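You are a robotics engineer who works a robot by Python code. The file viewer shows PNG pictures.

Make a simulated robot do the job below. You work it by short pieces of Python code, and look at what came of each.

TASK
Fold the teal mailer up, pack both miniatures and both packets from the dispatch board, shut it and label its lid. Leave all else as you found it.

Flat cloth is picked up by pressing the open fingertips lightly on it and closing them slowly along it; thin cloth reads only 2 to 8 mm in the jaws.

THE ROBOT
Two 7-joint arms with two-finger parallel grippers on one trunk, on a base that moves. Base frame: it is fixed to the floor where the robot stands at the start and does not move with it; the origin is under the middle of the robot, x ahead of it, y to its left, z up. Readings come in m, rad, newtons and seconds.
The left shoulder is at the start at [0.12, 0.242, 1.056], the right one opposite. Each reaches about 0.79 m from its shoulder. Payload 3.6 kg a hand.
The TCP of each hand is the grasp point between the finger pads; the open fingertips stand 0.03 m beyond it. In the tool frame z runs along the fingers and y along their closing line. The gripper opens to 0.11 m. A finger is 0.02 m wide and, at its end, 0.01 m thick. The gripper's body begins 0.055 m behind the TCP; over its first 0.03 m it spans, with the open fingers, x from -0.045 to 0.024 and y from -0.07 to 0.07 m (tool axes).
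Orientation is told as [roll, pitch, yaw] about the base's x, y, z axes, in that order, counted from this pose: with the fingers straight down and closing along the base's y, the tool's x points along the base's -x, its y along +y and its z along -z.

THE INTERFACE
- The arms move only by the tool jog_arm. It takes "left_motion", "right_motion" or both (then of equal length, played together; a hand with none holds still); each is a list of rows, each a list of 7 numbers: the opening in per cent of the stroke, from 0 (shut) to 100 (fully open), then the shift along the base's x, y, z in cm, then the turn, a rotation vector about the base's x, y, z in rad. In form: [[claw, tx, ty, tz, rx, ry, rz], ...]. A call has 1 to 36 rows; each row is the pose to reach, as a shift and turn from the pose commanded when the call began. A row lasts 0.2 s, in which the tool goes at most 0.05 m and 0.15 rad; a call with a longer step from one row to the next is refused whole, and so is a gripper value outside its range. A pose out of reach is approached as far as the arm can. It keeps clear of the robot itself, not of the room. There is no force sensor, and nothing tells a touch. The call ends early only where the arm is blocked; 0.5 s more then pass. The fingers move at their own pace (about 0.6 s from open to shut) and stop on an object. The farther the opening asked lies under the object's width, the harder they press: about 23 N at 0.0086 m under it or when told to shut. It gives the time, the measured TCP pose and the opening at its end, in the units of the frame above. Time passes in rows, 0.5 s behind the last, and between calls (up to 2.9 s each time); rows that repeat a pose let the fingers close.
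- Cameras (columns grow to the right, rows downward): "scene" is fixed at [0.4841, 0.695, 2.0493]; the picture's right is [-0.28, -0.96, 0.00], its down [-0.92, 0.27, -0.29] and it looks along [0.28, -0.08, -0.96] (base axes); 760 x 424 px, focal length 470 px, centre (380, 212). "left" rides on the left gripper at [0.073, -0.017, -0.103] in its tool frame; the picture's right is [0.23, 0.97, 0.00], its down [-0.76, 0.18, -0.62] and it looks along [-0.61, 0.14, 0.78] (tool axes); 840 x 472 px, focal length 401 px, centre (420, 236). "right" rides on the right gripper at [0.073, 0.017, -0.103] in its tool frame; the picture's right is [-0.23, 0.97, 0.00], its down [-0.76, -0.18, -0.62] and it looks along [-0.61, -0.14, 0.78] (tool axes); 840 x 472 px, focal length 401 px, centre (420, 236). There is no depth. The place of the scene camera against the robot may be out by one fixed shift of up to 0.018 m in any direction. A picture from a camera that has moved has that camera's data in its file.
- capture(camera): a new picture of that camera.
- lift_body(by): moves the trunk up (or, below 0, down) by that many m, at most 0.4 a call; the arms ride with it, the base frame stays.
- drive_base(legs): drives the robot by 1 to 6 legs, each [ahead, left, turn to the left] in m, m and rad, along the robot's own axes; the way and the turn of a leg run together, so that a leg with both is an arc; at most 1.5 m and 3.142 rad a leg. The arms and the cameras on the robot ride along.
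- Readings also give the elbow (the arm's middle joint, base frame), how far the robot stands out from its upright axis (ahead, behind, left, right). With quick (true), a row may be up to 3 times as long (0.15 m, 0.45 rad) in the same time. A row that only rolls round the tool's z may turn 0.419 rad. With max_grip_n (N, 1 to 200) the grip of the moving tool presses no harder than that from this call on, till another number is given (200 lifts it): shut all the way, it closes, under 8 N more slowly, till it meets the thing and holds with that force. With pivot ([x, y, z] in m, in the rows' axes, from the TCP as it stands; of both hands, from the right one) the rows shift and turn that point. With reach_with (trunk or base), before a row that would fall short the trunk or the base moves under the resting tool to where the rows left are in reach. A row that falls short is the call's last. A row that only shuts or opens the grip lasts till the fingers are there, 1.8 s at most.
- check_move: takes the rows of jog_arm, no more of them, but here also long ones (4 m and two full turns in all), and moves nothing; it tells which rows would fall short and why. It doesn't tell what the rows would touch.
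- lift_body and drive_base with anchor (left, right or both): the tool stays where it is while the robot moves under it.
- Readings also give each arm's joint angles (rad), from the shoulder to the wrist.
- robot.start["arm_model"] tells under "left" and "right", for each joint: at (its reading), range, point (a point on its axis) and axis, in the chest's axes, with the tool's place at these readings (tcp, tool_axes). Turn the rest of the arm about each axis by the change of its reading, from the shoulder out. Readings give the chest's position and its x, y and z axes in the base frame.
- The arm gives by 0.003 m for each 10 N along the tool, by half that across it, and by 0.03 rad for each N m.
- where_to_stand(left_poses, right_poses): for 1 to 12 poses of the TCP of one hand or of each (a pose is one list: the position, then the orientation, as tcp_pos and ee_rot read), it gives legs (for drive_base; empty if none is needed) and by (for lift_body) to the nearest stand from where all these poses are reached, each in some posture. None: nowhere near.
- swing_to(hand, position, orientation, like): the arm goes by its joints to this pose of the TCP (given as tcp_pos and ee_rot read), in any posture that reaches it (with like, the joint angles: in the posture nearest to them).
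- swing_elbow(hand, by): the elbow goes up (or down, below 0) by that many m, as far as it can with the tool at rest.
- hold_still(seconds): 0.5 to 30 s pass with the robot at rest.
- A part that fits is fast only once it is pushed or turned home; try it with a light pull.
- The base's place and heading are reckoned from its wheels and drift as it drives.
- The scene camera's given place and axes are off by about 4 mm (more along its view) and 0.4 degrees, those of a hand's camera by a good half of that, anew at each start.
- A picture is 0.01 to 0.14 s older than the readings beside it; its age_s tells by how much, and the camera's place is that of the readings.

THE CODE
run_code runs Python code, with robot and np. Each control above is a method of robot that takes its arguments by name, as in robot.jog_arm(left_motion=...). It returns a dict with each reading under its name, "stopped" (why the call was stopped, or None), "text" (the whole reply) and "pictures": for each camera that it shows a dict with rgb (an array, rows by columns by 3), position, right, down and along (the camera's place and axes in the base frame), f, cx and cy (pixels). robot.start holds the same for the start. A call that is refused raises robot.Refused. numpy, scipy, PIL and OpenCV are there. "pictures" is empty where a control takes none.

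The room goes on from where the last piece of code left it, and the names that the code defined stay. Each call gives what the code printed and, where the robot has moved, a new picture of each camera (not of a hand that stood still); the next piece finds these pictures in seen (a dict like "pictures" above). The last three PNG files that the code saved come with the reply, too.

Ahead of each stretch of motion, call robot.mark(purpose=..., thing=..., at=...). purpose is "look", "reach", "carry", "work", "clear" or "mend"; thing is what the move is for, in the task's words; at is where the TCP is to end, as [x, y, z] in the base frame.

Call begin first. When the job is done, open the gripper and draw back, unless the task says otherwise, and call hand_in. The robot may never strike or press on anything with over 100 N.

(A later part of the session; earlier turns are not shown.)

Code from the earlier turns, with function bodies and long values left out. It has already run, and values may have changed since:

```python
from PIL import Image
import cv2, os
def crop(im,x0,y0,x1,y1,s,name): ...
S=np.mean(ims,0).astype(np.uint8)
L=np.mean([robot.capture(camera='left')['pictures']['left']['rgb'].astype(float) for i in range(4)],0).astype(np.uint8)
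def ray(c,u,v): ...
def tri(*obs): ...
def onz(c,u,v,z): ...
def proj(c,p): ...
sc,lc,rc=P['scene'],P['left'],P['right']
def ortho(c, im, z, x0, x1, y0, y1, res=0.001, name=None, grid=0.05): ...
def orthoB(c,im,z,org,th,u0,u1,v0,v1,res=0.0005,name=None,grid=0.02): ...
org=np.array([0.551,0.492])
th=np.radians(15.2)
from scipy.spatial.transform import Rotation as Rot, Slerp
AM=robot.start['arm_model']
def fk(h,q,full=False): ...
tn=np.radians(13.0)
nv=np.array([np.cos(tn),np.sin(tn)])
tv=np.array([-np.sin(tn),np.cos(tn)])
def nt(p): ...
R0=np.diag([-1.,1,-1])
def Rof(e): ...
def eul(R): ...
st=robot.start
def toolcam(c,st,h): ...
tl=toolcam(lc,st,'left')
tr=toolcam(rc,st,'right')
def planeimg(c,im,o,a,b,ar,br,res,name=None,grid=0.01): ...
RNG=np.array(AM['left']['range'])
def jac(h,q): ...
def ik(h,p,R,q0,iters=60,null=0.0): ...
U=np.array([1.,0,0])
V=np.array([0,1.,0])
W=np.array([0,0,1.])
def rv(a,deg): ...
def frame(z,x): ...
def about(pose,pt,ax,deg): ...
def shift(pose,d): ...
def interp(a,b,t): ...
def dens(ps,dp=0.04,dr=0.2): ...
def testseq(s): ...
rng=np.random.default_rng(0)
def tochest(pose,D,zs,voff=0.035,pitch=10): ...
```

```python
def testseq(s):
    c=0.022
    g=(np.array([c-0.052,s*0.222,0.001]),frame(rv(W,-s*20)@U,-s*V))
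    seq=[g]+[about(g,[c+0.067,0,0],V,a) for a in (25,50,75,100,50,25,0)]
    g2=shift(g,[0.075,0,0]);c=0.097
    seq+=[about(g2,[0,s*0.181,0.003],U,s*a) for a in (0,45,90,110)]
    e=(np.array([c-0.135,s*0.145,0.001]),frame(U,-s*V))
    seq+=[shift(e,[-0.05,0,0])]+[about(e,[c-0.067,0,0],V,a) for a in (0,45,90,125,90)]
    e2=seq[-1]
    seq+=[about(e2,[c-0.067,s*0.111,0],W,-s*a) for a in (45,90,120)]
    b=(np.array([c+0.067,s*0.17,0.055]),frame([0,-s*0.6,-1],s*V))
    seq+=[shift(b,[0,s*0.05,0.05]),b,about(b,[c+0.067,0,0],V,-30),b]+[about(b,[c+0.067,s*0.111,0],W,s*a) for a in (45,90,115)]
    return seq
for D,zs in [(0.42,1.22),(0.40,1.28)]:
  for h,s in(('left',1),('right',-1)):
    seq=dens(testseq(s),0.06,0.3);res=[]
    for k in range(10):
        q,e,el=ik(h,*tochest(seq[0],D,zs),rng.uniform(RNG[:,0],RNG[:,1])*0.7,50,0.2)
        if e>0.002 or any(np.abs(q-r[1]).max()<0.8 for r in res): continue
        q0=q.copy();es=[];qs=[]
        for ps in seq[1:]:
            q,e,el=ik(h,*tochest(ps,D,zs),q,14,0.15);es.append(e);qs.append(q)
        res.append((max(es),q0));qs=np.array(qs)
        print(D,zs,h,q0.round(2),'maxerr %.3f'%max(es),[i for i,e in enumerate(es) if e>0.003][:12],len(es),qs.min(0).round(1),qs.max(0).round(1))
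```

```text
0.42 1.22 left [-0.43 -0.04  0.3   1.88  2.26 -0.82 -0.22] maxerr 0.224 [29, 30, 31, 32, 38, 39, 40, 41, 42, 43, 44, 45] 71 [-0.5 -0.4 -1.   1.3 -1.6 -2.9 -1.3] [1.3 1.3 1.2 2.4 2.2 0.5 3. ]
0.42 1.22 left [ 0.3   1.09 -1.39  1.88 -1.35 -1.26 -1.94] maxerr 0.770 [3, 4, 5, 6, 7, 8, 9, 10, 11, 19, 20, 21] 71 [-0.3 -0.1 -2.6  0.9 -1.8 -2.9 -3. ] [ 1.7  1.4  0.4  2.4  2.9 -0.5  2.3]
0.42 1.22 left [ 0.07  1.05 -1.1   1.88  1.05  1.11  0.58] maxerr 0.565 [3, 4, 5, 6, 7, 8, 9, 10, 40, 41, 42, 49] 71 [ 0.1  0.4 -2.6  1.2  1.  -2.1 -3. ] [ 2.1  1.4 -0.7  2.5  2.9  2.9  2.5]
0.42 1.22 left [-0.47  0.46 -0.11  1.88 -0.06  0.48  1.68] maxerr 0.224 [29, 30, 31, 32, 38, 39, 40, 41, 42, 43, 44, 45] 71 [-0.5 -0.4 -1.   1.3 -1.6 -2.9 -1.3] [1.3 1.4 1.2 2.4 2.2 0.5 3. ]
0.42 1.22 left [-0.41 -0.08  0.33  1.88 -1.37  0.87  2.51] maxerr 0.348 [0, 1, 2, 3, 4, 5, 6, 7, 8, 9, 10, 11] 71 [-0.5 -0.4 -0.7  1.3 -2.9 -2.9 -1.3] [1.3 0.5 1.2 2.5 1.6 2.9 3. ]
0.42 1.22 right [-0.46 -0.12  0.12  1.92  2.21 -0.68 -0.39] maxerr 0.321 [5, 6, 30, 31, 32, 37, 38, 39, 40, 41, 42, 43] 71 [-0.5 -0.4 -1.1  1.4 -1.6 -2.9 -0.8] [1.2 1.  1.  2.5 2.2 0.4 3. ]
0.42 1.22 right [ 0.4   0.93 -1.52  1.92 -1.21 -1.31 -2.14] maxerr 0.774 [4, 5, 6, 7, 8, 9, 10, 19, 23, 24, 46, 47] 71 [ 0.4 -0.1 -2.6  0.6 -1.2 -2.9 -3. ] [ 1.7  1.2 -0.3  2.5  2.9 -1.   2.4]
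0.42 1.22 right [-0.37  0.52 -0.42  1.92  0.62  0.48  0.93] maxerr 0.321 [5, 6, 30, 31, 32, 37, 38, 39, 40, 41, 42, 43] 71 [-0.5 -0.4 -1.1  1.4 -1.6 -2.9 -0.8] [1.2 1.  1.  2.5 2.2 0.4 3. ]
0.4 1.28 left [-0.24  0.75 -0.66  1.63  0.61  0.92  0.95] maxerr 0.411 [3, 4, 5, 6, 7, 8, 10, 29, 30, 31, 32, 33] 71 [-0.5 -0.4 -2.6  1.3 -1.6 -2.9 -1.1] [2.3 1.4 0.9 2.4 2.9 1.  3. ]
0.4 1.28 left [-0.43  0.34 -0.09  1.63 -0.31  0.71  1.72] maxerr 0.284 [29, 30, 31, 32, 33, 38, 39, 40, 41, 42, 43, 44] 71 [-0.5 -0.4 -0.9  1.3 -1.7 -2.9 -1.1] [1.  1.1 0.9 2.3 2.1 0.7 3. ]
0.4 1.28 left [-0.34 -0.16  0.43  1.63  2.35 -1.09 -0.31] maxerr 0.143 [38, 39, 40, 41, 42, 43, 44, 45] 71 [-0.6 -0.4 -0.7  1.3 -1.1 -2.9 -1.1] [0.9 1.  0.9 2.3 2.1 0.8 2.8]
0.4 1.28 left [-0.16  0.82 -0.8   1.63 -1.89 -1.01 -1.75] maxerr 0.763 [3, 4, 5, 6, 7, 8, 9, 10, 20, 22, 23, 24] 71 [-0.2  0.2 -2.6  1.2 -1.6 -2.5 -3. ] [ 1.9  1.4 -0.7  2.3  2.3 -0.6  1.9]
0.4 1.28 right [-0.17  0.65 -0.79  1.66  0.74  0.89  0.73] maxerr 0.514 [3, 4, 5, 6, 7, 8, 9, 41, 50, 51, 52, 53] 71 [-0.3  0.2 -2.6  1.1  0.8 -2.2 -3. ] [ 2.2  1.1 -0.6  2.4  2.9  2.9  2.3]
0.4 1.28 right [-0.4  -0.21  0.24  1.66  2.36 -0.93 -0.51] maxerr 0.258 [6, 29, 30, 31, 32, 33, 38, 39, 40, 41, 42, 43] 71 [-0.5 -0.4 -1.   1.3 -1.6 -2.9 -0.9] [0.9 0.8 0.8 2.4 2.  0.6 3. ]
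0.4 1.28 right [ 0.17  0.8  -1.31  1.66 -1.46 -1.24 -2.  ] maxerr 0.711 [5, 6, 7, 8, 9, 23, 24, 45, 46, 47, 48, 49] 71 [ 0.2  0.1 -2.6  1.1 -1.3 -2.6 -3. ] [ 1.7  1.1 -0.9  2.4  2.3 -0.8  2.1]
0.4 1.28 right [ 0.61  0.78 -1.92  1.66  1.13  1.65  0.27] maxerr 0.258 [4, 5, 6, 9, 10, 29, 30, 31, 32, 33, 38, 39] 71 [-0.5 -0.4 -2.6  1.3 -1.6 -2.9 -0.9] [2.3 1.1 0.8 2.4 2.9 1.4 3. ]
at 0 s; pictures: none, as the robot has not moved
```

```python
Z0={h:fk(h,np.zeros(7),True) for h in('left','right')}
def Rax(a,t):
    a=np.array(a,float);K=np.array([[0,-a[2],a[1]],[a[2],0,-a[0]],[-a[1],a[0],0]]);t=np.asarray(t)[...,None,None]
    return np.eye(3)+np.sin(t)*K+(1-np.cos(t))*(K@K)
def ang(a,p,q):
    p=p-(p@a)[...,None]*a;q=q-(q@a)[...,None]*a
    return np.arctan2(np.cross(p,q)@a,(p*q).sum(-1))
def dec3(a1,a2,a3,M):
    # M = R(a1)R(a2)R(a3); returns (2,N,3), nan where none
    v=M@a3;c=v@a1
    A=(a1@a3)-(a1@a2)*(a2@a3);B=a1@np.cross(a2,a3);C=c-(a1@a2)*(a2@a3)
    r=np.hypot(A,B);ph=np.arctan2(B,A)
    with np.errstate(invalid='ignore'): d=np.arccos(C/r)
    out=[]
    for sg in(1,-1):
        t2=(ph+sg*d+np.pi)%(2*np.pi)-np.pi
        R2=Rax(a2,t2);t1=ang(a1,R2@a3,v);R3=np.swapaxes(Rax(a1,t1)@R2,-1,-2)@M
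        e=np.cross(a3,a2);t3=ang(a3,np.broadcast_to(e,v.shape),R3@e)
        out.append(np.stack([t1,t2,t3],-1))
    return np.array(out)
PS=np.radians(np.arange(-180,180,3.0))
def allik(h,p,R):
    p0,Rt0,pts,ax=Z0[h];Sx=pts[1];Wr=pts[5];E=pts[3]
    Rr=R@Rt0.T;w=p-Rr@(p0-Wr)-Sx;d=np.linalg.norm(w)
    t=np.linspace(0.22,RNG[3,1],200);wl=(Rax(ax[3],t)@(Wr-E))+E-Sx;dd=np.linalg.norm(wl,axis=1)
    if d>dd[0] or d<dd[-1]: return np.zeros((0,7)),np.zeros((0,3))
    q4=np.interp(-d,-dd,t);R4=Rax(ax[3],q4);wl=R4@(Wr-E)+E-Sx
    Ra=Rot.align_vectors([w],[wl])[0].as_matrix();Ms=Rax(w/d,PS)@Ra
    sh=dec3(ax[0],ax[1],ax[2],Ms);wr=dec3(ax[4],ax[5],ax[6],np.swapaxes(Ms@R4,-1,-2)@Rr)
    el=Ms@(E-Sx)+Sx;Q=[];EL=[]
    for a in sh:
        for b in wr:
            q=np.c_[a,np.full(len(a),q4),b];ok=((q>=RNG[:,0])&(q<=RNG[:,1])).all(1);Q.append(q[ok]);EL.append(el[ok])
    return np.vstack(Q),np.vstack(EL)
def marg(Q): return np.minimum(Q-RNG[:,0],RNG[:,1]-Q).min(-1)
def dp(h,poses,q0=None,step=0.45,elmin=0.17):
    sg=1 if h=='left' else -1
    prev=None;hist=[]
    for i,(p,R) in enumerate(poses):
        Q,EL=allik(h,p,R);k=EL[:,1]*sg>elmin;Q=Q[k];EL=EL[k]
        if not len(Q): return None,i
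        m=marg(Q);c=0.02/(m+0.02)**1.5
        if prev is None:
            cost=c+(0 if q0 is None else 20*((Q-q0)**2).sum(1));bk=None
        else:
            D=np.abs(Q[:,None]-prev[0][None]);T=(D**2).sum(-1)+np.where(D.max(-1)>step,1e6,0)+prev[1][None]
            bk=T.argmin(1);cost=T.min(1)+c
            if cost.min()>1e5: return None,i
        prev=(Q,cost);hist.append((Q,bk,EL))
    j=prev[1].argmin();path=[];els=[]
    for Q,bk,EL in hist[::-1]:
        path.append(Q[j]);els.append(EL[j]);j=bk[j] if bk is not None else j
    return np.array(path[::-1]),np.array(els[::-1])
def rep(name,h,seq,D,zs,**k):
    ps=[tochest(p,D,zs) for p in dens(seq,0.03,0.12)]
    a,b=dp(h,ps,**k)
    if a is None: print(name,h,'FAIL at',b,len(ps))
    else: print(name,h,'margin %.2f'%marg(a).min(),a[0].round(1),a[-1].round(1),'elbow z',b[:,2].min().round(2),b[:,2].max().round(2))
    return a
def s_front(s,yaw,cam,c=0.10,over=125):
    e=(np.array([c-0.135,s*0.16,0.001]),frame(rv(W,-s*yaw)@U,cam*s*V))
    seq=[about(e,[c-0.067,0,0],V,a) for a in (0,45,90,over,90)];e2=seq[-1]
    return seq+[about(e2,[c-0.067,s*0.111,0],W,-s*a) for a in (45,90,115)]
def s_side(s,yaw,cam):
    c=0.022
    g=(np.array([c-0.052,s*0.222,0.001]),frame(rv(W,-s*yaw)@U,cam*s*V))
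    seq=[g]+[about(g,[c+0.067,0,0],V,a) for a in (25,50,75,100,50,25,0)]
    g2=shift(g,[0.075,0,0])
    return seq+[about(g2,[0,s*0.181,0.003],U,s*a) for a in (0,45,90,110)]
def s_back(s,tilt,cam,c=0.097):
    b=(np.array([c+0.067,s*0.17,0.055]),frame(rv(U,-s*tilt)@-W,cam*s*V))
    return [b,about(b,[c+0.067,0,0],V,-30),b]+[about(b,[c+0.067,s*0.111,0],W,s*a) for a in (45,90,115)]
for D,zs in [(0.42,1.22),(0.38,1.3)]:
    print('---',D,zs)
    for yaw in(0,20,45):
        for cam in(1,-1): rep('front y%d c%d'%(yaw,cam),'left',s_front(1,yaw,cam),D,zs)
    for yaw in(0,25,45):
        for cam in(1,-1): rep('side y%d c%d'%(yaw,cam),'left',s_side(1,yaw,cam),D,zs)
    for yaw in(30,50):
        for cam in(1,-1): rep('back y%d c%d'%(yaw,cam),'left',s_back(1,yaw,cam),D,zs)
```

```text
--- 0.42 1.22
front y0 c1 left margin 0.07 [ 0.7  0.7 -2.   1.9 -0.5 -2.1  1.2] [ 1.2  0.5 -1.3  1.8  1.8 -2.  -1.7] elbow z -0.19 -0.06
front y0 c-1 left FAIL at 30 45
front y20 c1 left margin 0.10 [ 0.4  1.  -1.6  1.9 -1.2 -1.3  1. ] [ 1.4  0.4 -1.4  1.4  2.2 -2.2 -1.7] elbow z -0.19 -0.05
front y20 c-1 left margin 0.04 [-0.4  0.4 -0.3  1.9  0.3  0.4  1.3] [ 1.4  0.4 -1.6  1.4  2.2 -2.1  1.4] elbow z -0.28 0.05
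front y45 c1 left margin 0.31 [ 0.1  1.  -1.   1.8 -2.2 -0.8  1.6] [ 1.6  0.1 -2.1  0.9 -2.   2.3 -0.5] elbow z -0.18 -0.0
front y45 c-1 left FAIL at 41 45
side y0 c1 left margin 0.01 [ 0.7  0.9 -2.   1.9 -0.6 -2.   1.3] [ 0.9  0.8 -1.9  2.  -0.4 -1.9 -0.8] elbow z -0.17 0.01
side y0 c-1 left FAIL at 15 53
side y25 c1 left margin 0.14 [-0.4  0.7 -0.3  1.9  0.3  0.6 -1.7] [ 0.2  0.7 -0.9  2.2 -0.3 -1.5 -1.8] elbow z -0.28 -0.11
side y25 c-1 left margin 0.14 [-0.4  0.7 -0.3  1.9  0.3  0.6  1.4] [ 0.2  0.7 -0.9  2.2 -0.3 -1.5  1.4] elbow z -0.28 -0.06
side y45 c1 left margin 0.22 [-0.3  0.1  0.4  1.7 -1.6  1.3 -0.6] [ 0.2  0.4 -0.7  2.2  0.2 -1.9 -2. ] elbow z -0.3 -0.14
side y45 c-1 left margin 0.22 [-0.3  0.1  0.4  1.7  2.3 -1.4  0.2] [-0.   0.  -0.3  2.2 -0.  -1.6  0.6] elbow z -0.31 -0.12
back y30 c1 left margin 0.45 [ 0.9  0.5 -0.5  1.4  1.8 -2.  -0.5] [ 0.5  0.  -0.6  1.9  0.6 -2.3  1.8] elbow z -0.26 -0.17
back y30 c-1 left margin 0.15 [ 1.3  0.8 -1.3  1.4 -1.8  1.3 -1.5] [ 1.9  0.3 -2.3  1.9 -2.6  1.4  1.9] elbow z -0.1 0.08
back y50 c1 left margin 0.40 [ 0.8  0.5 -0.4  1.2  2.1 -1.9 -0.8] [ 0.3 -0.  -0.6  1.9 -0.1 -1.9  1.5] elbow z -0.29 -0.18
back y50 c-1 left margin 0.24 [ 1.4  0.8 -1.6  1.2 -1.1  1.2 -1.9] [ 0.9  0.4 -1.3  1.9  0.7 -2.3 -0.7] elbow z -0.19 0.03
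--- 0.38 1.3
front y0 c1 left margin 0.22 [ 0.4  0.6 -1.8  1.6 -0.7 -2.   1.3] [ 1.   0.5 -1.3  1.8  1.5 -1.9 -1.8] elbow z -0.25 -0.12
front y0 c-1 left FAIL at 27 45
front y20 c1 left margin 0.26 [ 0.3  0.8 -1.6  1.6 -1.3 -1.5  1.3] [ 1.2  0.4 -1.5  1.5  2.  -2.1 -1.8] elbow z -0.23 -0.1
front y20 c-1 left margin 0.12 [-0.4  0.2 -0.2  1.6 -0.4  0.8  1.6] [ 1.3  0.4 -1.6  1.5  2.  -2.   1.3] elbow z -0.29 -0.04
front y45 c1 left margin 0.40 [ 0.6  0.9 -1.9  1.5 -1.7 -1.3  1.5] [ 1.4  0.1 -1.9  0.9 -2.1  2.2 -0.4] elbow z -0.19 -0.05
front y45 c-1 left margin 0.32 [ 0.2  0.9 -1.3  1.5  0.5  1.1  1.1] [ 1.3  0.1 -1.6  0.9  2.5 -2.5  1.4] elbow z -0.21 -0.1
side y0 c1 left margin 0.13 [ 0.3  0.8 -1.6  1.6 -0.9 -1.8  1.4] [ 0.5  0.7 -1.7  1.7 -0.7 -1.8 -0.8] elbow z -0.23 -0.03
side y0 c-1 left margin 0.06 [-0.1  0.7 -0.9  1.6  0.9  1.3  0.4] [ 0.1  0.6 -1.   1.7  1.2  1.2 -1.7] elbow z -0.3 -0.19
side y25 c1 left margin 0.25 [-0.3  0.7 -0.6  1.5 -2.3 -1.   1.6] [ 0.5  0.8 -1.5  2.  -0.2 -1.7 -1.1] elbow z -0.24 -0.14
side y25 c-1 left margin 0.25 [-0.3  0.7 -0.6  1.5  0.4  1.   1.1] [-0.3  0.  -0.3  2.  -0.8 -0.6  0.7] elbow z -0.3 -0.14
side y45 c1 left margin 0.36 [-0.3  0.2  0.3  1.4 -1.4  1.4 -1. ] [ 0.1  0.6 -0.9  2.1  0.  -1.7 -1.8] elbow z -0.3 -0.18
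side y45 c-1 left margin 0.36 [-0.2  0.1  0.4  1.4  2.4 -1.6 -0.1] [-0.2  0.  -0.3  2.1 -0.3 -1.2  0.6] elbow z -0.31 -0.19
back y30 c1 left margin 0.51 [ 0.7  0.5 -0.5  1.4  1.7 -1.7 -0.7] [ 0.3  0.1 -0.6  1.8  0.4 -2.   1.7] elbow z -0.29 -0.2
back y30 c-1 left FAIL at 20 29
back y50 c1 left margin 0.42 [ 0.7  0.5 -0.5  1.2  2.  -1.7 -1. ] [ 0.2  0.  -0.6  1.8 -0.3 -1.6  1.6] elbow z -0.31 -0.21
back y50 c-1 left margin 0.44 [ 1.1  0.8 -1.4  1.2 -1.2  1.1 -2. ] [ 0.6  0.3 -1.2  1.8  0.3 -2.  -0.9] elbow z -0.25 -0.04
at 0 s; pictures: none, as the robot has not moved
```

```python
robot.mark(purpose='reach',thing='teal mailer',at=[0.59,0.50,0.90])
r=robot.lift_body(by=0.26);print(r['text'])
d=np.array([0.0566+0.001,0.3414]);t_=np.radians(13)-0.003
a=rv(W,-np.degrees(t_/2+0.003))[:2,:2]@d*(t_/2)/np.sin(t_/2)
r=robot.drive_base(legs=[[float(a[0]),float(a[1]),float(t_)]]);print(r['text'])
last=r
```

```text
time_s: 3.8
left_tcp_pos: [0.3085, 0.4779, 1.2835]
left_ee_rot: [-0.002, 0.004, 0.0]
left_opening: 0.1101
left_joint angles: [0.248, 2.346, -0.316, 1.929, 2.74, -1.543, 0.501]
left_elbow: [0.025, 0.4682, 1.5316]
right_tcp_pos: [0.2809, 0.0511, 1.3311]
right_ee_rot: [-0.001, 0.001, 0.001]
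right_opening: 0.11
right_joint angles: [2.267, 0.08, -1.517, 1.749, -1.527, 1.89, -2.066]
right_elbow: [0.291, -0.2355, 1.5091]
trunk travel left (down, up): [-0.435, 0.328]
robot x, y, heading: [-0.001, 0.0004, 0.003]
stands out: [0.365, 0.27, 0.55, 0.305]
chest position: [0.0205, 0.0003, 1.3214]
chest axes: [[0.9985, 0.0, -0.0545], [0.0, 1.0, -0.0002], [0.0545, 0.0002, 0.9985]]
time_s: 7.0
left_tcp_pos: [0.2549, 0.8751, 1.2838]
left_ee_rot: [0.0, 0.002, 0.224]
left_opening: 0.1101
left_joint angles: [0.246, 2.347, -0.314, 1.927, 2.742, -1.545, 0.501]
left_elbow: [-0.0185, 0.8054, 1.5335]
right_tcp_pos: [0.3218, 0.4509, 1.3325]
right_ee_rot: [-0.001, 0.002, 0.223]
right_opening: 0.11
right_joint angles: [2.267, 0.08, -1.515, 1.749, -1.525, 1.89, -2.066]
right_elbow: [0.3913, 0.1726, 1.5091]
trunk travel left (down, up): [-0.435, 0.328]
robot x, y, heading: [0.0542, 0.3435, 0.221]
stands out: [0.365, 0.306, 0.549, 0.306]
chest position: [0.0792, 0.3431, 1.3202]
chest axes: [[0.9738, 0.2207, -0.0543], [-0.2211, 0.9753, 0.0002], [0.053, 0.0118, 0.9985]]
at 7 s; pictures: scene, right, left
```

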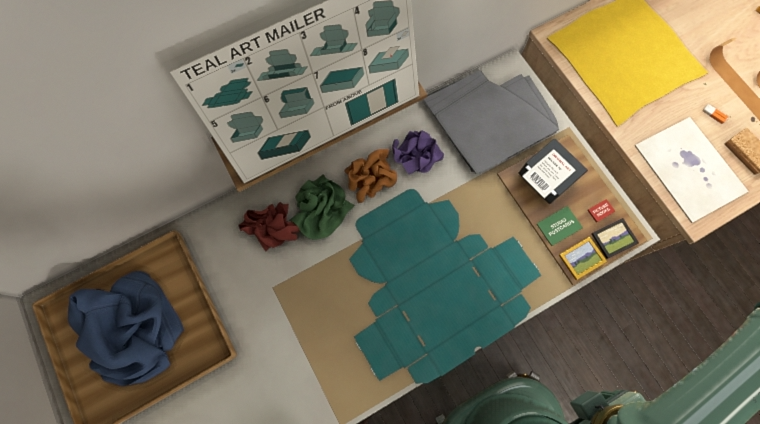

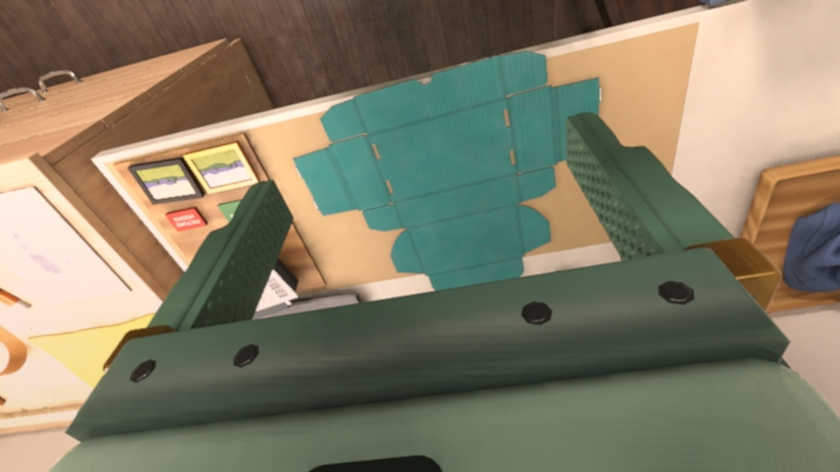

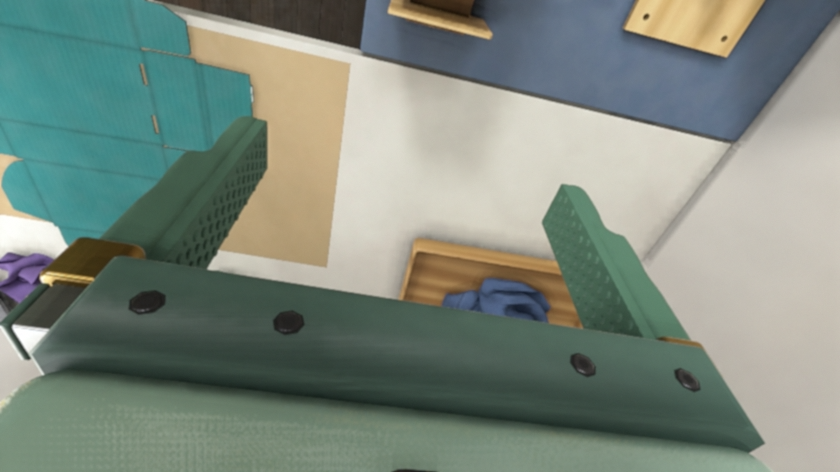

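```python
def cap(name,n=3):
    cs=[robot.capture(camera=name)['pictures'][name] for i in range(n)]
    c=dict(cs[-1]);c['rgb']=np.mean([x['rgb'].astype(float) for x in cs],0).astype(np.uint8);return c
l2=cap('left');r2=cap('right')
crop(l2['rgb'],340,0,620,160,4,'a.png')
orthoB(r2,r2['rgb'],0.836,org,th,-0.16,0.36,-0.28,0.28,0.0005,'b.png')
orthoB(l2,l2['rgb'],0.836,org,th,-0.26,0.36,-0.05,0.7,0.0006,'c.png');
```

```text
at 7 s; pictures: a.png, b.png, c.png
```

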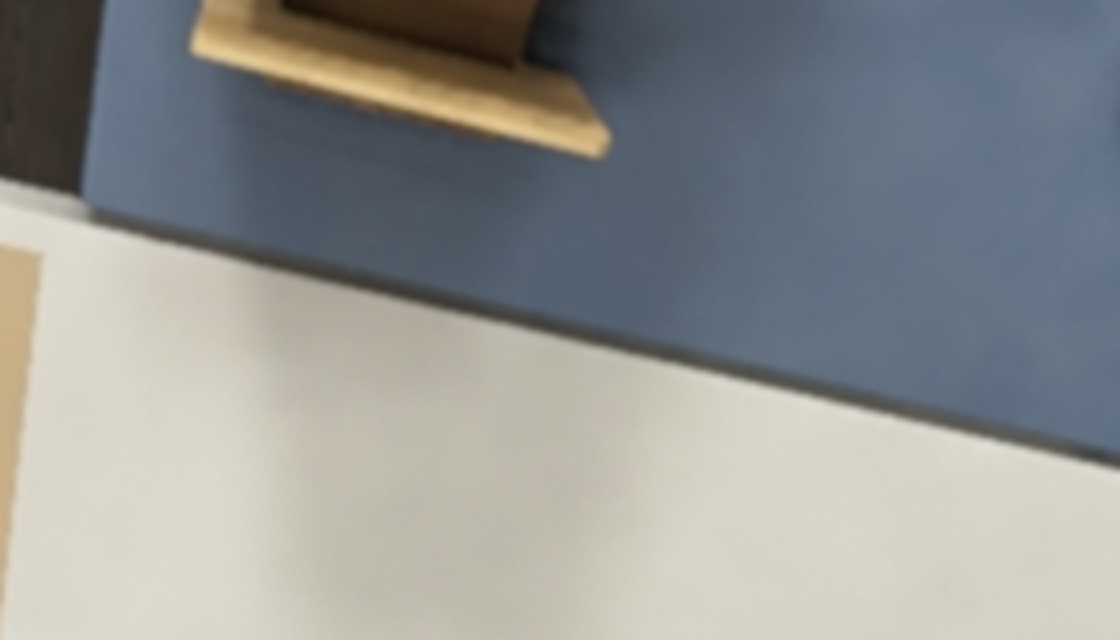

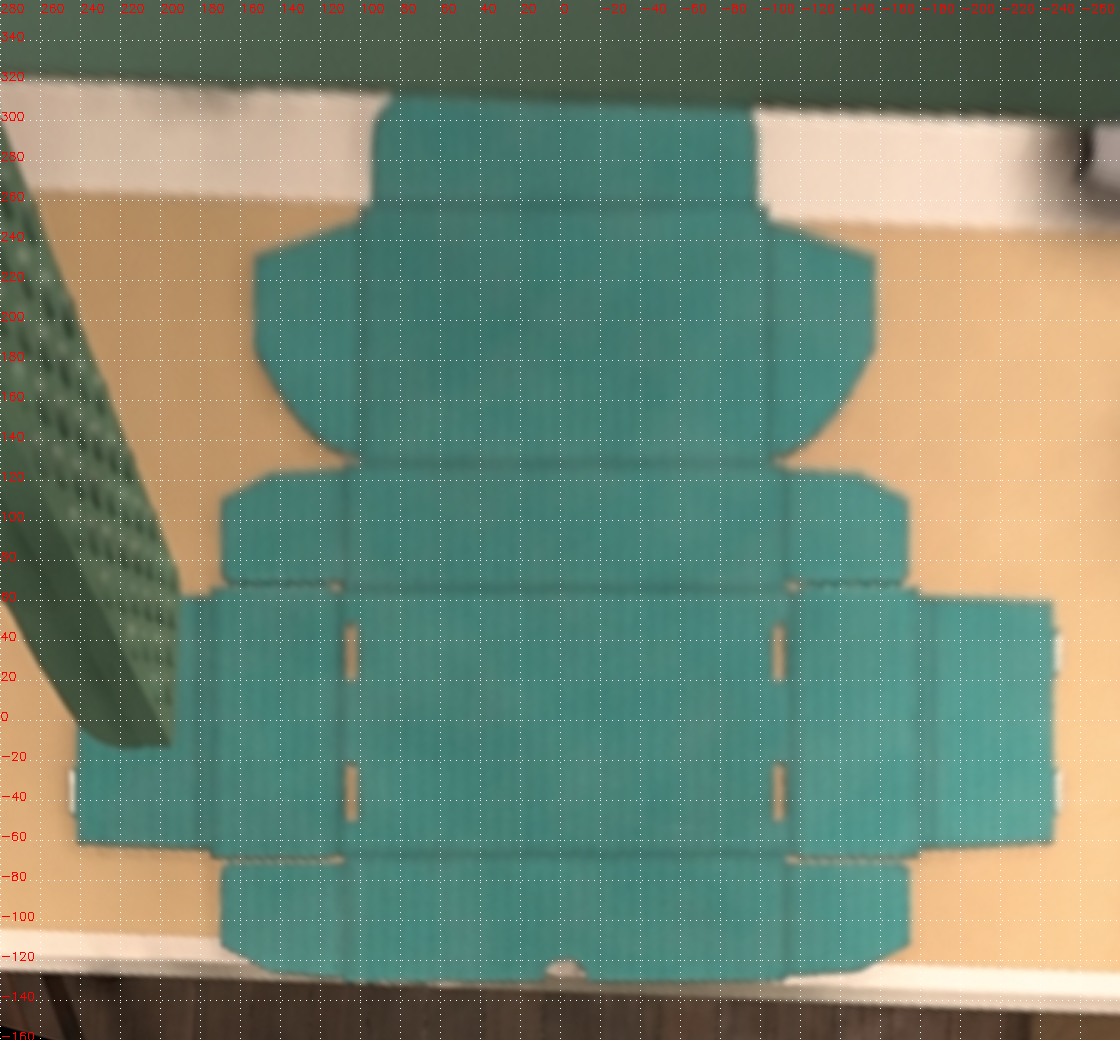

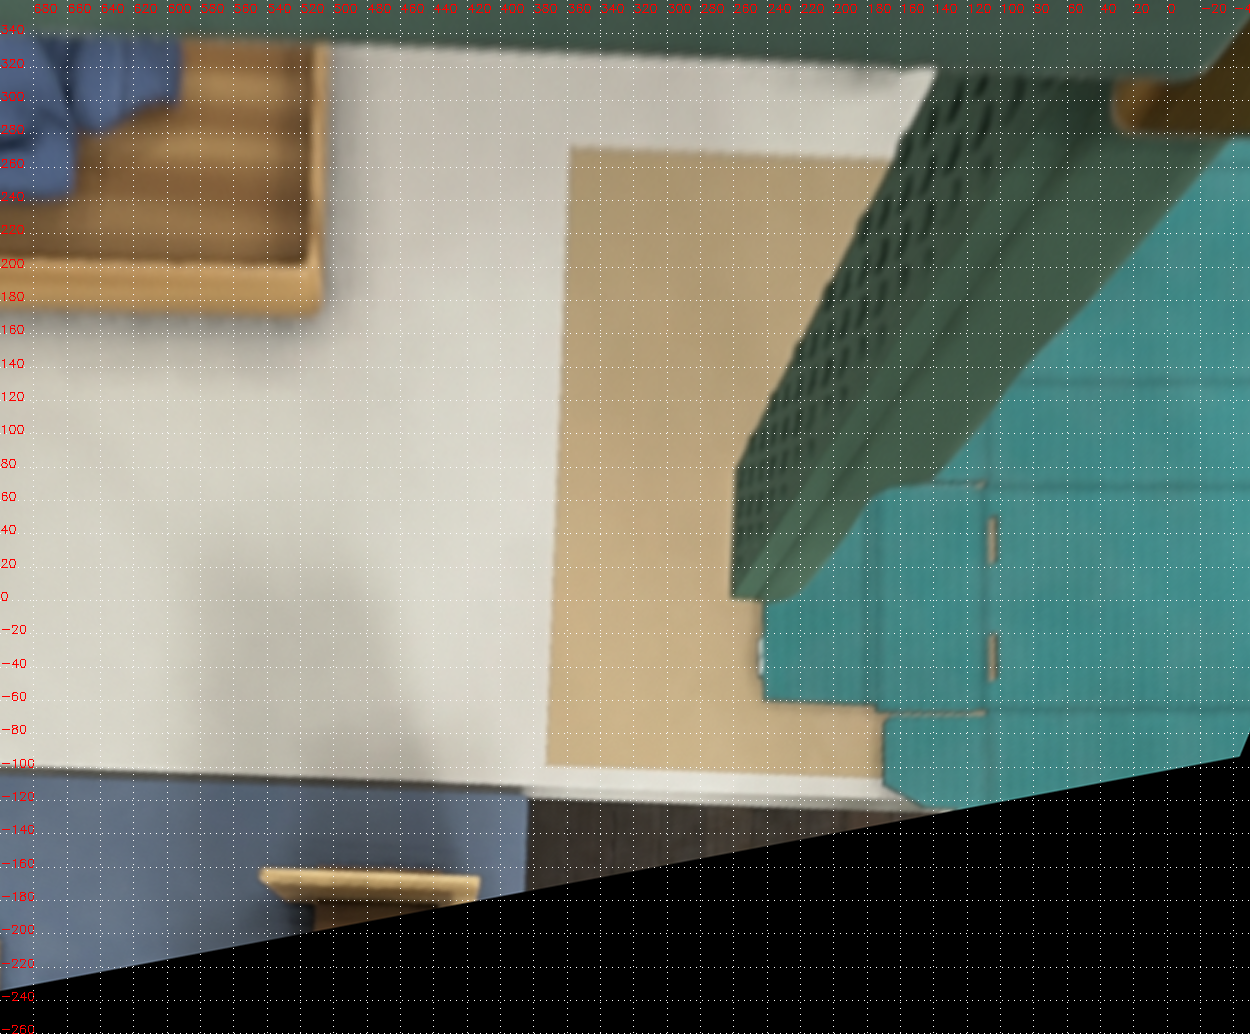

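```python
RT=rv(W,13.0);Rb=rv(W,15.2)
OT=np.array([org[0],org[1],0])+Rb@np.array([-0.1275,-0.002,0]);OT[2]=0.833
def T2B(ps): return (OT+RT@ps[0],RT@ps[1])
def B2T(ps): return (RT.T@(np.array(ps[0])-OT),RT.T@ps[1])
def camT(c):
    d=dict(c);d['position']=RT.T@(np.array(c['position'])-OT)
    for k in('right','down','along'): d[k]=RT.T@np.array(c[k])
    return d
def meas(h,r=None):
    r=r or last;return B2T((np.array(r[h+'_tcp_pos']),Rof(r[h+'_ee_rot'])))
def chestT(r=None):
    r=r or last;return B2T((np.array(r['chest position']),np.array(r['chest axes']).T))
def T2C(ps,dx=0,dz=0):
    pc,Rc=chestT();pc=pc+np.array([dx,0,dz]);return Rc.T@(ps[0]-pc),Rc.T@ps[1]
print(chestT(),meas('left')[0],meas('right')[0])
for h in('left','right'):
    p,R_=fk(h,last[h+'_joint angles']);print(p-T2C(meas(h))[0])
def rep(name,h,seq,dx=0,dz=0,**k):
    ps=[T2C(p,dx,dz) for p in dens(seq,0.03,0.12)]
    a,b=dp(h,ps,**k)
    if a is None: print(name,h,'FAIL at',b,len(ps))
    else:
        pc,Rc=chestT();e=b@Rc.T+pc+[dx,0,dz]
        print(name,h,'margin %.2f'%marg(a).min(),a[0].round(1),a[-1].round(1),'elbow',e.min(0).round(2),e.max(0).round(2))
    return a
for dx in(0,0.05):
  print('dx',dx)
  for h,s in(('left',1),('right',-1)):
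    for yaw in (10,25):
        for cam in(1,-1):
            rep('front+side y%d c%d'%(yaw,cam),h,s_front(s,yaw,cam,c=0.022)+s_side(s,yaw,cam)[:8]+[about(s_side(s,yaw,cam)[0],[0,s*0.181,0.003],U,s*a) for a in(45,90,110)],dx)
    rep('back',h,s_back(s,30,1),dx)
```

```text
(array([-0.36587376, -0.03205882,  0.4872    ]), array([[ 9.98488267e-01,  3.96154198e-03,  5.42960359e-02],
       [-4.01386342e-03,  1.00003980e+00, -4.24839116e-04],
       [-5.43000000e-02,  2.00000000e-04,  9.98500000e-01]])) [-0.07500298  0.44678215  0.4508    ] [-0.10524186  0.01840514  0.4995    ]
[-0.00027535 -0.0011896  -0.00074598]
[-0.00062471 -0.00035169 -0.0008247 ]
dx 0
front+side y10 c1 left margin 0.30 [ 0.2  0.7 -1.6  1.5 -1.1 -1.7  1.3] [ 0.4  0.7 -1.6  1.7 -0.6 -1.7 -0.9] elbow [-0.47  0.29  0.2 ] [-0.13  0.48  0.35]
front+side y10 c-1 left FAIL at 16 114
front+side y25 c1 left margin 0.36 [ 0.2  0.8 -1.5  1.4 -1.5 -1.4  1.4] [-0.2  0.4 -0.7  1.9 -0.8 -1.  -1.7] elbow [-0.46  0.28  0.2 ] [-0.08  0.47  0.35]
front+side y25 c-1 left margin 0.29 [-0.3  0.6 -0.8  1.4  0.5  1.   0.9] [ 0.3  0.7 -1.4  1.9  1.8  1.6 -2.1] elbow [-0.51  0.28  0.22] [-0.07  0.46  0.35]
back left margin 0.58 [ 0.8  0.3 -0.7  0.8  1.7 -1.6 -1. ] [ 0.5  0.2 -0.8  1.5  0.5 -1.8  1.8] elbow [-0.22  0.24  0.22] [-0.11  0.36  0.29]
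front+side y10 c1 right margin 0.34 [ 0.3  0.5 -1.7  1.4 -0.9 -1.8  1.2] [ 0.4  0.5 -1.6  1.7 -0.5 -1.8 -1. ] elbow [-0.47 -0.51  0.19] [-0.11 -0.3   0.31]
front+side y10 c-1 right FAIL at 38 114
front+side y25 c1 right margin 0.37 [ 0.3  0.6 -1.7  1.4 -1.3 -1.5  1.2] [-0.2  0.2 -0.7  1.8 -0.9 -1.  -1.9] elbow [-0.46 -0.5   0.18] [-0.09 -0.29  0.32]
front+side y25 c-1 right margin 0.10 [-0.5  0.2 -0.3  1.4 -0.3  0.8  1.4] [-0.3  0.2 -0.6  1.8 -0.9 -1.   1.3] elbow [-0.5  -0.48  0.18] [-0.09 -0.29  0.34]
back right margin 0.48 [ 0.9  0.3 -0.8  0.8  1.7 -1.5 -1. ] [ 0.7  0.1 -1.1  1.3  0.6 -1.8  2. ] elbow [-0.2  -0.4   0.24] [-0.11 -0.27  0.29]
dx 0.05
front+side y10 c1 left margin 0.21 [ 0.1  0.7 -1.7  1.5 -1.1 -1.8  1.3] [ 0.3  0.7 -1.6  1.8 -0.7 -1.8 -0.9] elbow [-0.46  0.29  0.21] [-0.11  0.49  0.36]
front+side y10 c-1 left FAIL at 20 114
front+side y25 c1 left margin 0.27 [-0.5  0.5 -0.5  1.5  0.1  1.  -2. ] [-0.5  0.4 -0.6  1.9 -1.  -0.9 -1.8] elbow [-0.47  0.27  0.21] [-0.05  0.47  0.32]
front+side y25 c-1 left margin 0.19 [-0.6  0.4 -0.4  1.5 -0.1  1.   1.3] [-0.3  0.6 -0.8  1.9  1.7  1.2 -2.2] elbow [-0.47  0.31  0.22] [-0.05  0.47  0.36]
back left margin 0.52 [ 0.7  0.5 -0.6  1.2  1.7 -1.6 -0.9] [ 0.3  0.1 -0.7  1.7  0.4 -1.9  1.7] elbow [-0.21  0.23  0.19] [-0.11  0.37  0.26]
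front+side y10 c1 right margin 0.25 [ 0.2  0.5 -1.8  1.4 -0.9 -1.9  1.3] [ 0.4  0.5 -1.7  1.7 -0.5 -1.9 -0.9] elbow [-0.26 -0.52  0.2 ] [-0.03 -0.35  0.38]
front+side y10 c-1 right FAIL at 39 114
front+side y25 c1 right margin 0.27 [ 0.2  0.6 -1.7  1.5 -1.3 -1.6  1.2] [-0.4  0.2 -0.6  1.9 -1.1 -0.9 -1.9] elbow [-0.46 -0.51  0.2 ] [-0.04 -0.31  0.31]
front+side y25 c-1 right margin 0.06 [-0.6  0.  -0.1  1.5 -0.7  0.9  1.6] [-0.4  0.2 -0.6  1.9 -1.1 -0.9  1.3] elbow [-0.49 -0.5   0.2 ] [-0.05 -0.28  0.34]
back right margin 0.47 [ 0.7  0.4 -0.9  1.2  1.7 -1.5 -0.8] [ 0.5  0.1 -0.9  1.5  0.5 -1.9  2. ] elbow [-0.18 -0.43  0.21] [-0.1  -0.27  0.27]
at 7 s; pictures: none, as the robot has not moved
```

```python
look=(np.array([-0.03,-0.07,0.33]),frame(rv(U,28)@-W,-V))
drag0=(np.array([0.112,-0.04,0.033]),frame(-W,-V))
drag1=shift(drag0,[-0.105,-0.01,0])
fr=s_front(-1,10,1,c=0.022)
seq=[look,shift(drag0,[0,0,0.04]),drag0,drag1,shift(drag1,[-0.08,-0.05,0.06]),shift(fr[0],[-0.06,0,0.02])]+fr
a=rep('right','right',seq)
CMD={}
def swing(h,ps,like=None):
    global last
    p,R=T2B(ps);kw={} if like is None else dict(like=[float(x) for x in like])
    last=robot.swing_to(hand=h,position=[float(x) for x in p],orientation=[float(x) for x in eul(R)],**kw)
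    CMD[h]=ps;status([h])
def mark(purpose,thing,ps): robot.mark(purpose=purpose,thing=thing,at=[round(float(x),4) for x in T2B(ps)[0]])
def status(hs=('left','right')):
    if last['stopped']: print('STOPPED',last['stopped'])
    for h in hs:
        m=meas(h);el=B2T((last[h+'_elbow'],np.eye(3)))[0]
        s=''
        if h in CMD: s='err mm %s deg %s'%(((m[0]-CMD[h][0])*1000).round(1),np.degrees(Rot.from_matrix(m[1]@CMD[h][1].T).as_rotvec()).round(1))
        print(h,'t',last['time_s'],(m[0]*1000).round(1),s,'open',last[h+'_opening'],'q',np.round(last[h+'_joint angles'],2),'elbow',el.round(2))
print(a[::6].round(2))
```

```text
right right margin 0.31 [ 1.5  0.6 -1.4  2.1  2.  -1.5  0.3] [ 0.9  0.3 -1.3  1.5  1.7 -2.1 -1.8] elbow [-0.31 -0.47  0.21] [-0.06 -0.23  0.45]
[[ 1.48  0.65 -1.37  2.15  2.   -1.48  0.34]
 [ 1.31  0.34 -1.55  1.6   1.79 -1.56  0.14]
 [ 1.08 -0.06 -1.52  0.76  1.55 -1.48 -0.27]
 [ 1.03  0.34 -1.63  1.7   1.49 -1.69  0.37]
 [ 0.84  0.54 -1.78  2.19  0.82 -1.88  0.75]
 [ 0.42  0.61 -1.9   1.98 -0.37 -1.84  0.89]
 [ 0.26  0.51 -1.81  1.46 -0.89 -1.86  1.24]
 [ 0.55  0.7  -1.87  2.01 -0.28 -1.58  0.83]
 [ 0.63  0.75 -1.4   2.13  0.82 -1.49  0.23]
 [ 0.78  0.54 -1.18  1.6   1.8  -1.85 -0.03]
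 [ 0.78  0.54 -1.18  1.6   1.8  -1.85 -0.03]
 [ 0.71  0.6  -1.18  1.83  1.49 -1.74 -0.3 ]
 [ 0.83  0.47 -1.24  1.64  1.63 -1.85 -0.95]
 [ 0.89  0.32 -1.3   1.5   1.68 -1.98 -1.5 ]]
at 7 s; pictures: none, as the robot has not moved
```

```python
mark('reach','teal mailer',drag0)
swing('right',look,like=a[0])
r3=cap('right');Image.fromarray(cv2.resize(r3['rgb'],None,fx=2,fy=2,interpolation=cv2.INTER_CUBIC)).save('a.png')
```

```text
right t 11.3 [-29.8 -70.4 329.6] err mm [ 0.2 -0.4 -0.4] deg [ 0.2 -0.1  0. ] open 0.11 q [ 1.49  0.66 -1.38  2.15  2.   -1.46  0.32] elbow [-0.09 -0.44  0.45]
at 11 s; pictures: scene, right, a.png
```

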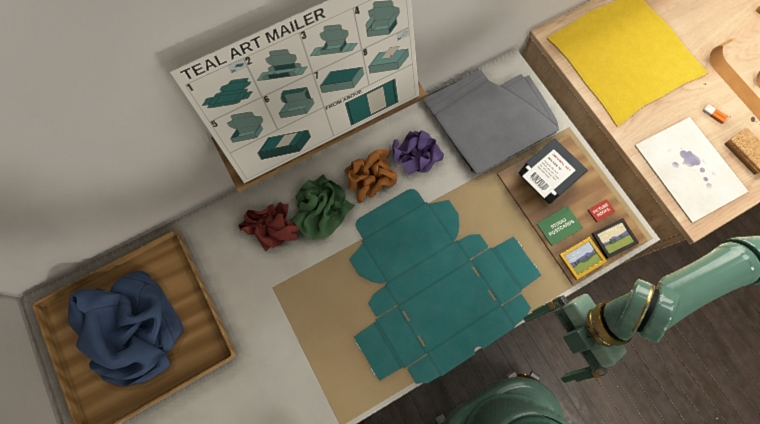

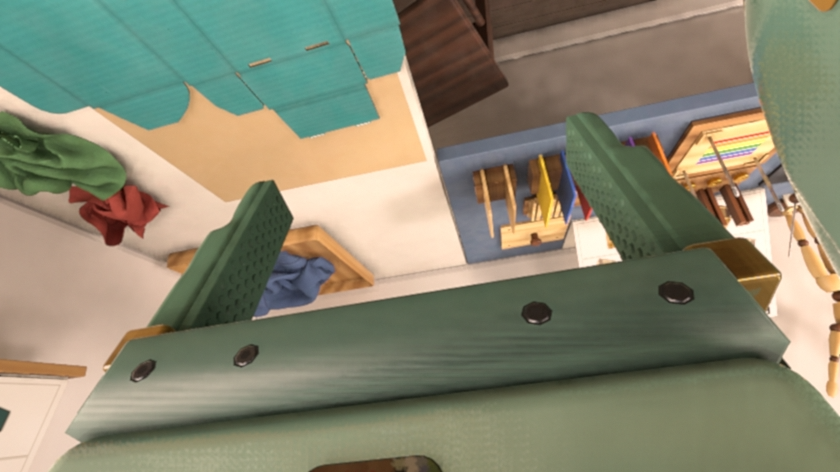

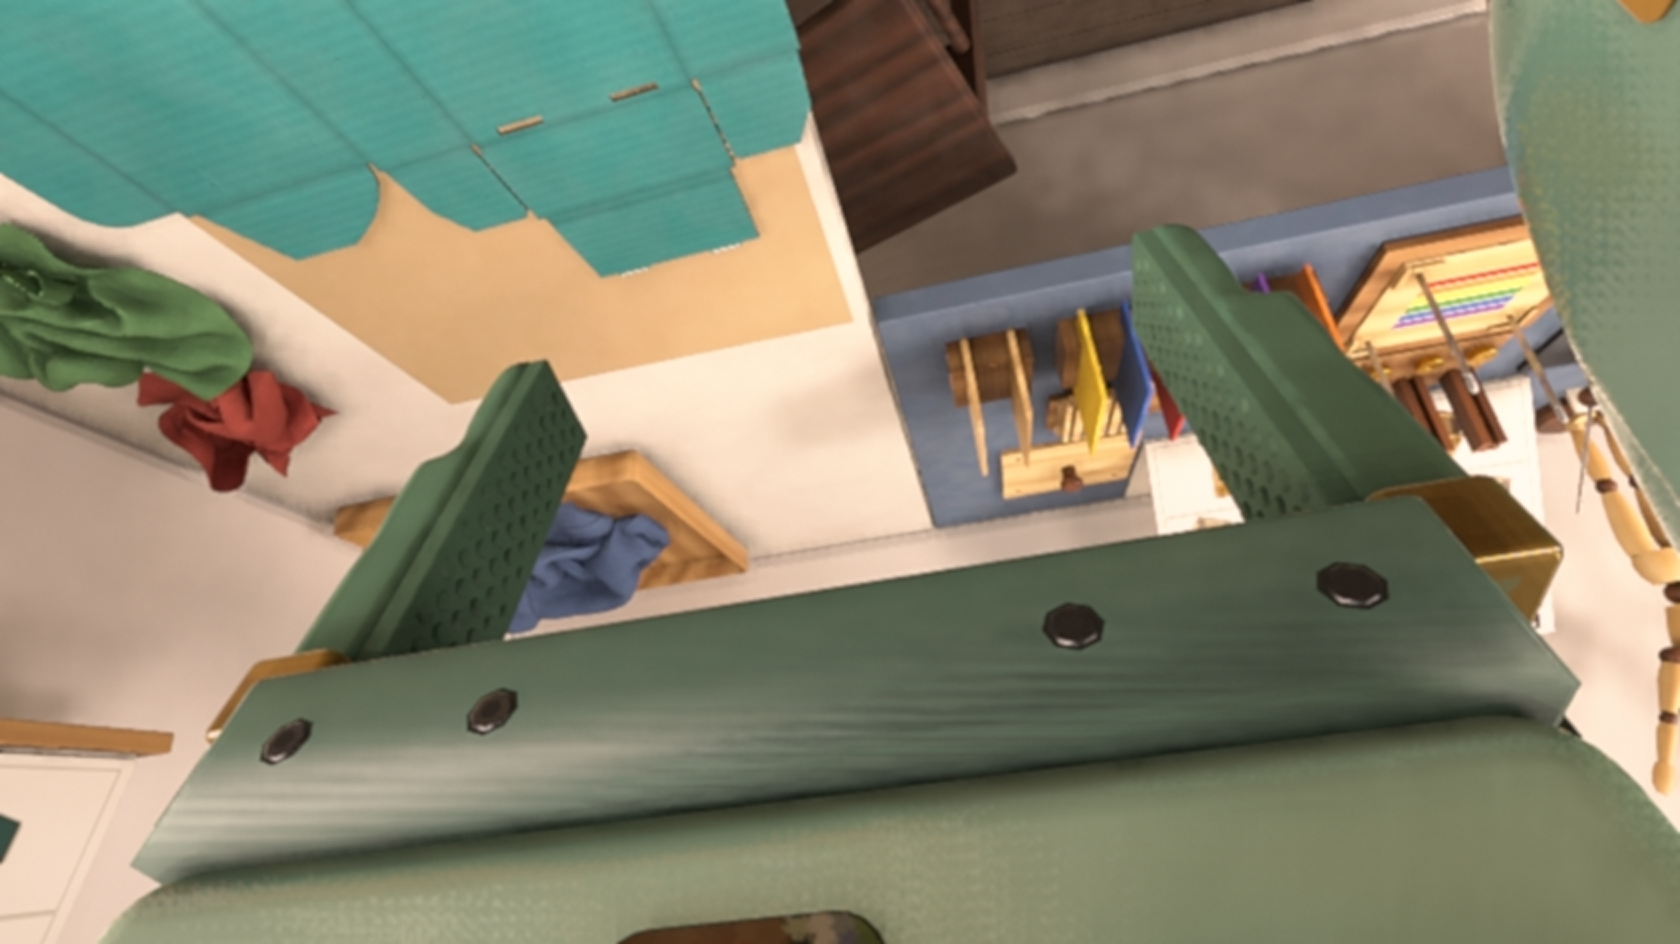

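```python
r3T,l2T,r2T=camT(r3),camT(l2),camT(r2)
print(tri((r3T,493,237),(l2T,491,38)),tri((r3T,482,170),(l2T,389,11)))
planeimg(r3T,r3['rgb'],[0,0.42,0],[1,0,0],[0,0,1],(-0.9,0.1),(-0.1,0.45),0.001,'a.png',0.05)
orthoB(r3,r3['rgb'],0.835,org,th,-0.16,0.36,-0.02,0.4,0.0005,'b.png');
crop(r3['rgb'],420,80,840,400,4,'c.png')
```

```text
(array([-0.0734,  0.524 ,  0.0991]), [0.001, 0.001]) (array([-0.0669,  0.4134,  0.0203]), [0.0071, 0.0071])
at 11 s; pictures: a.png, b.png, c.png
```

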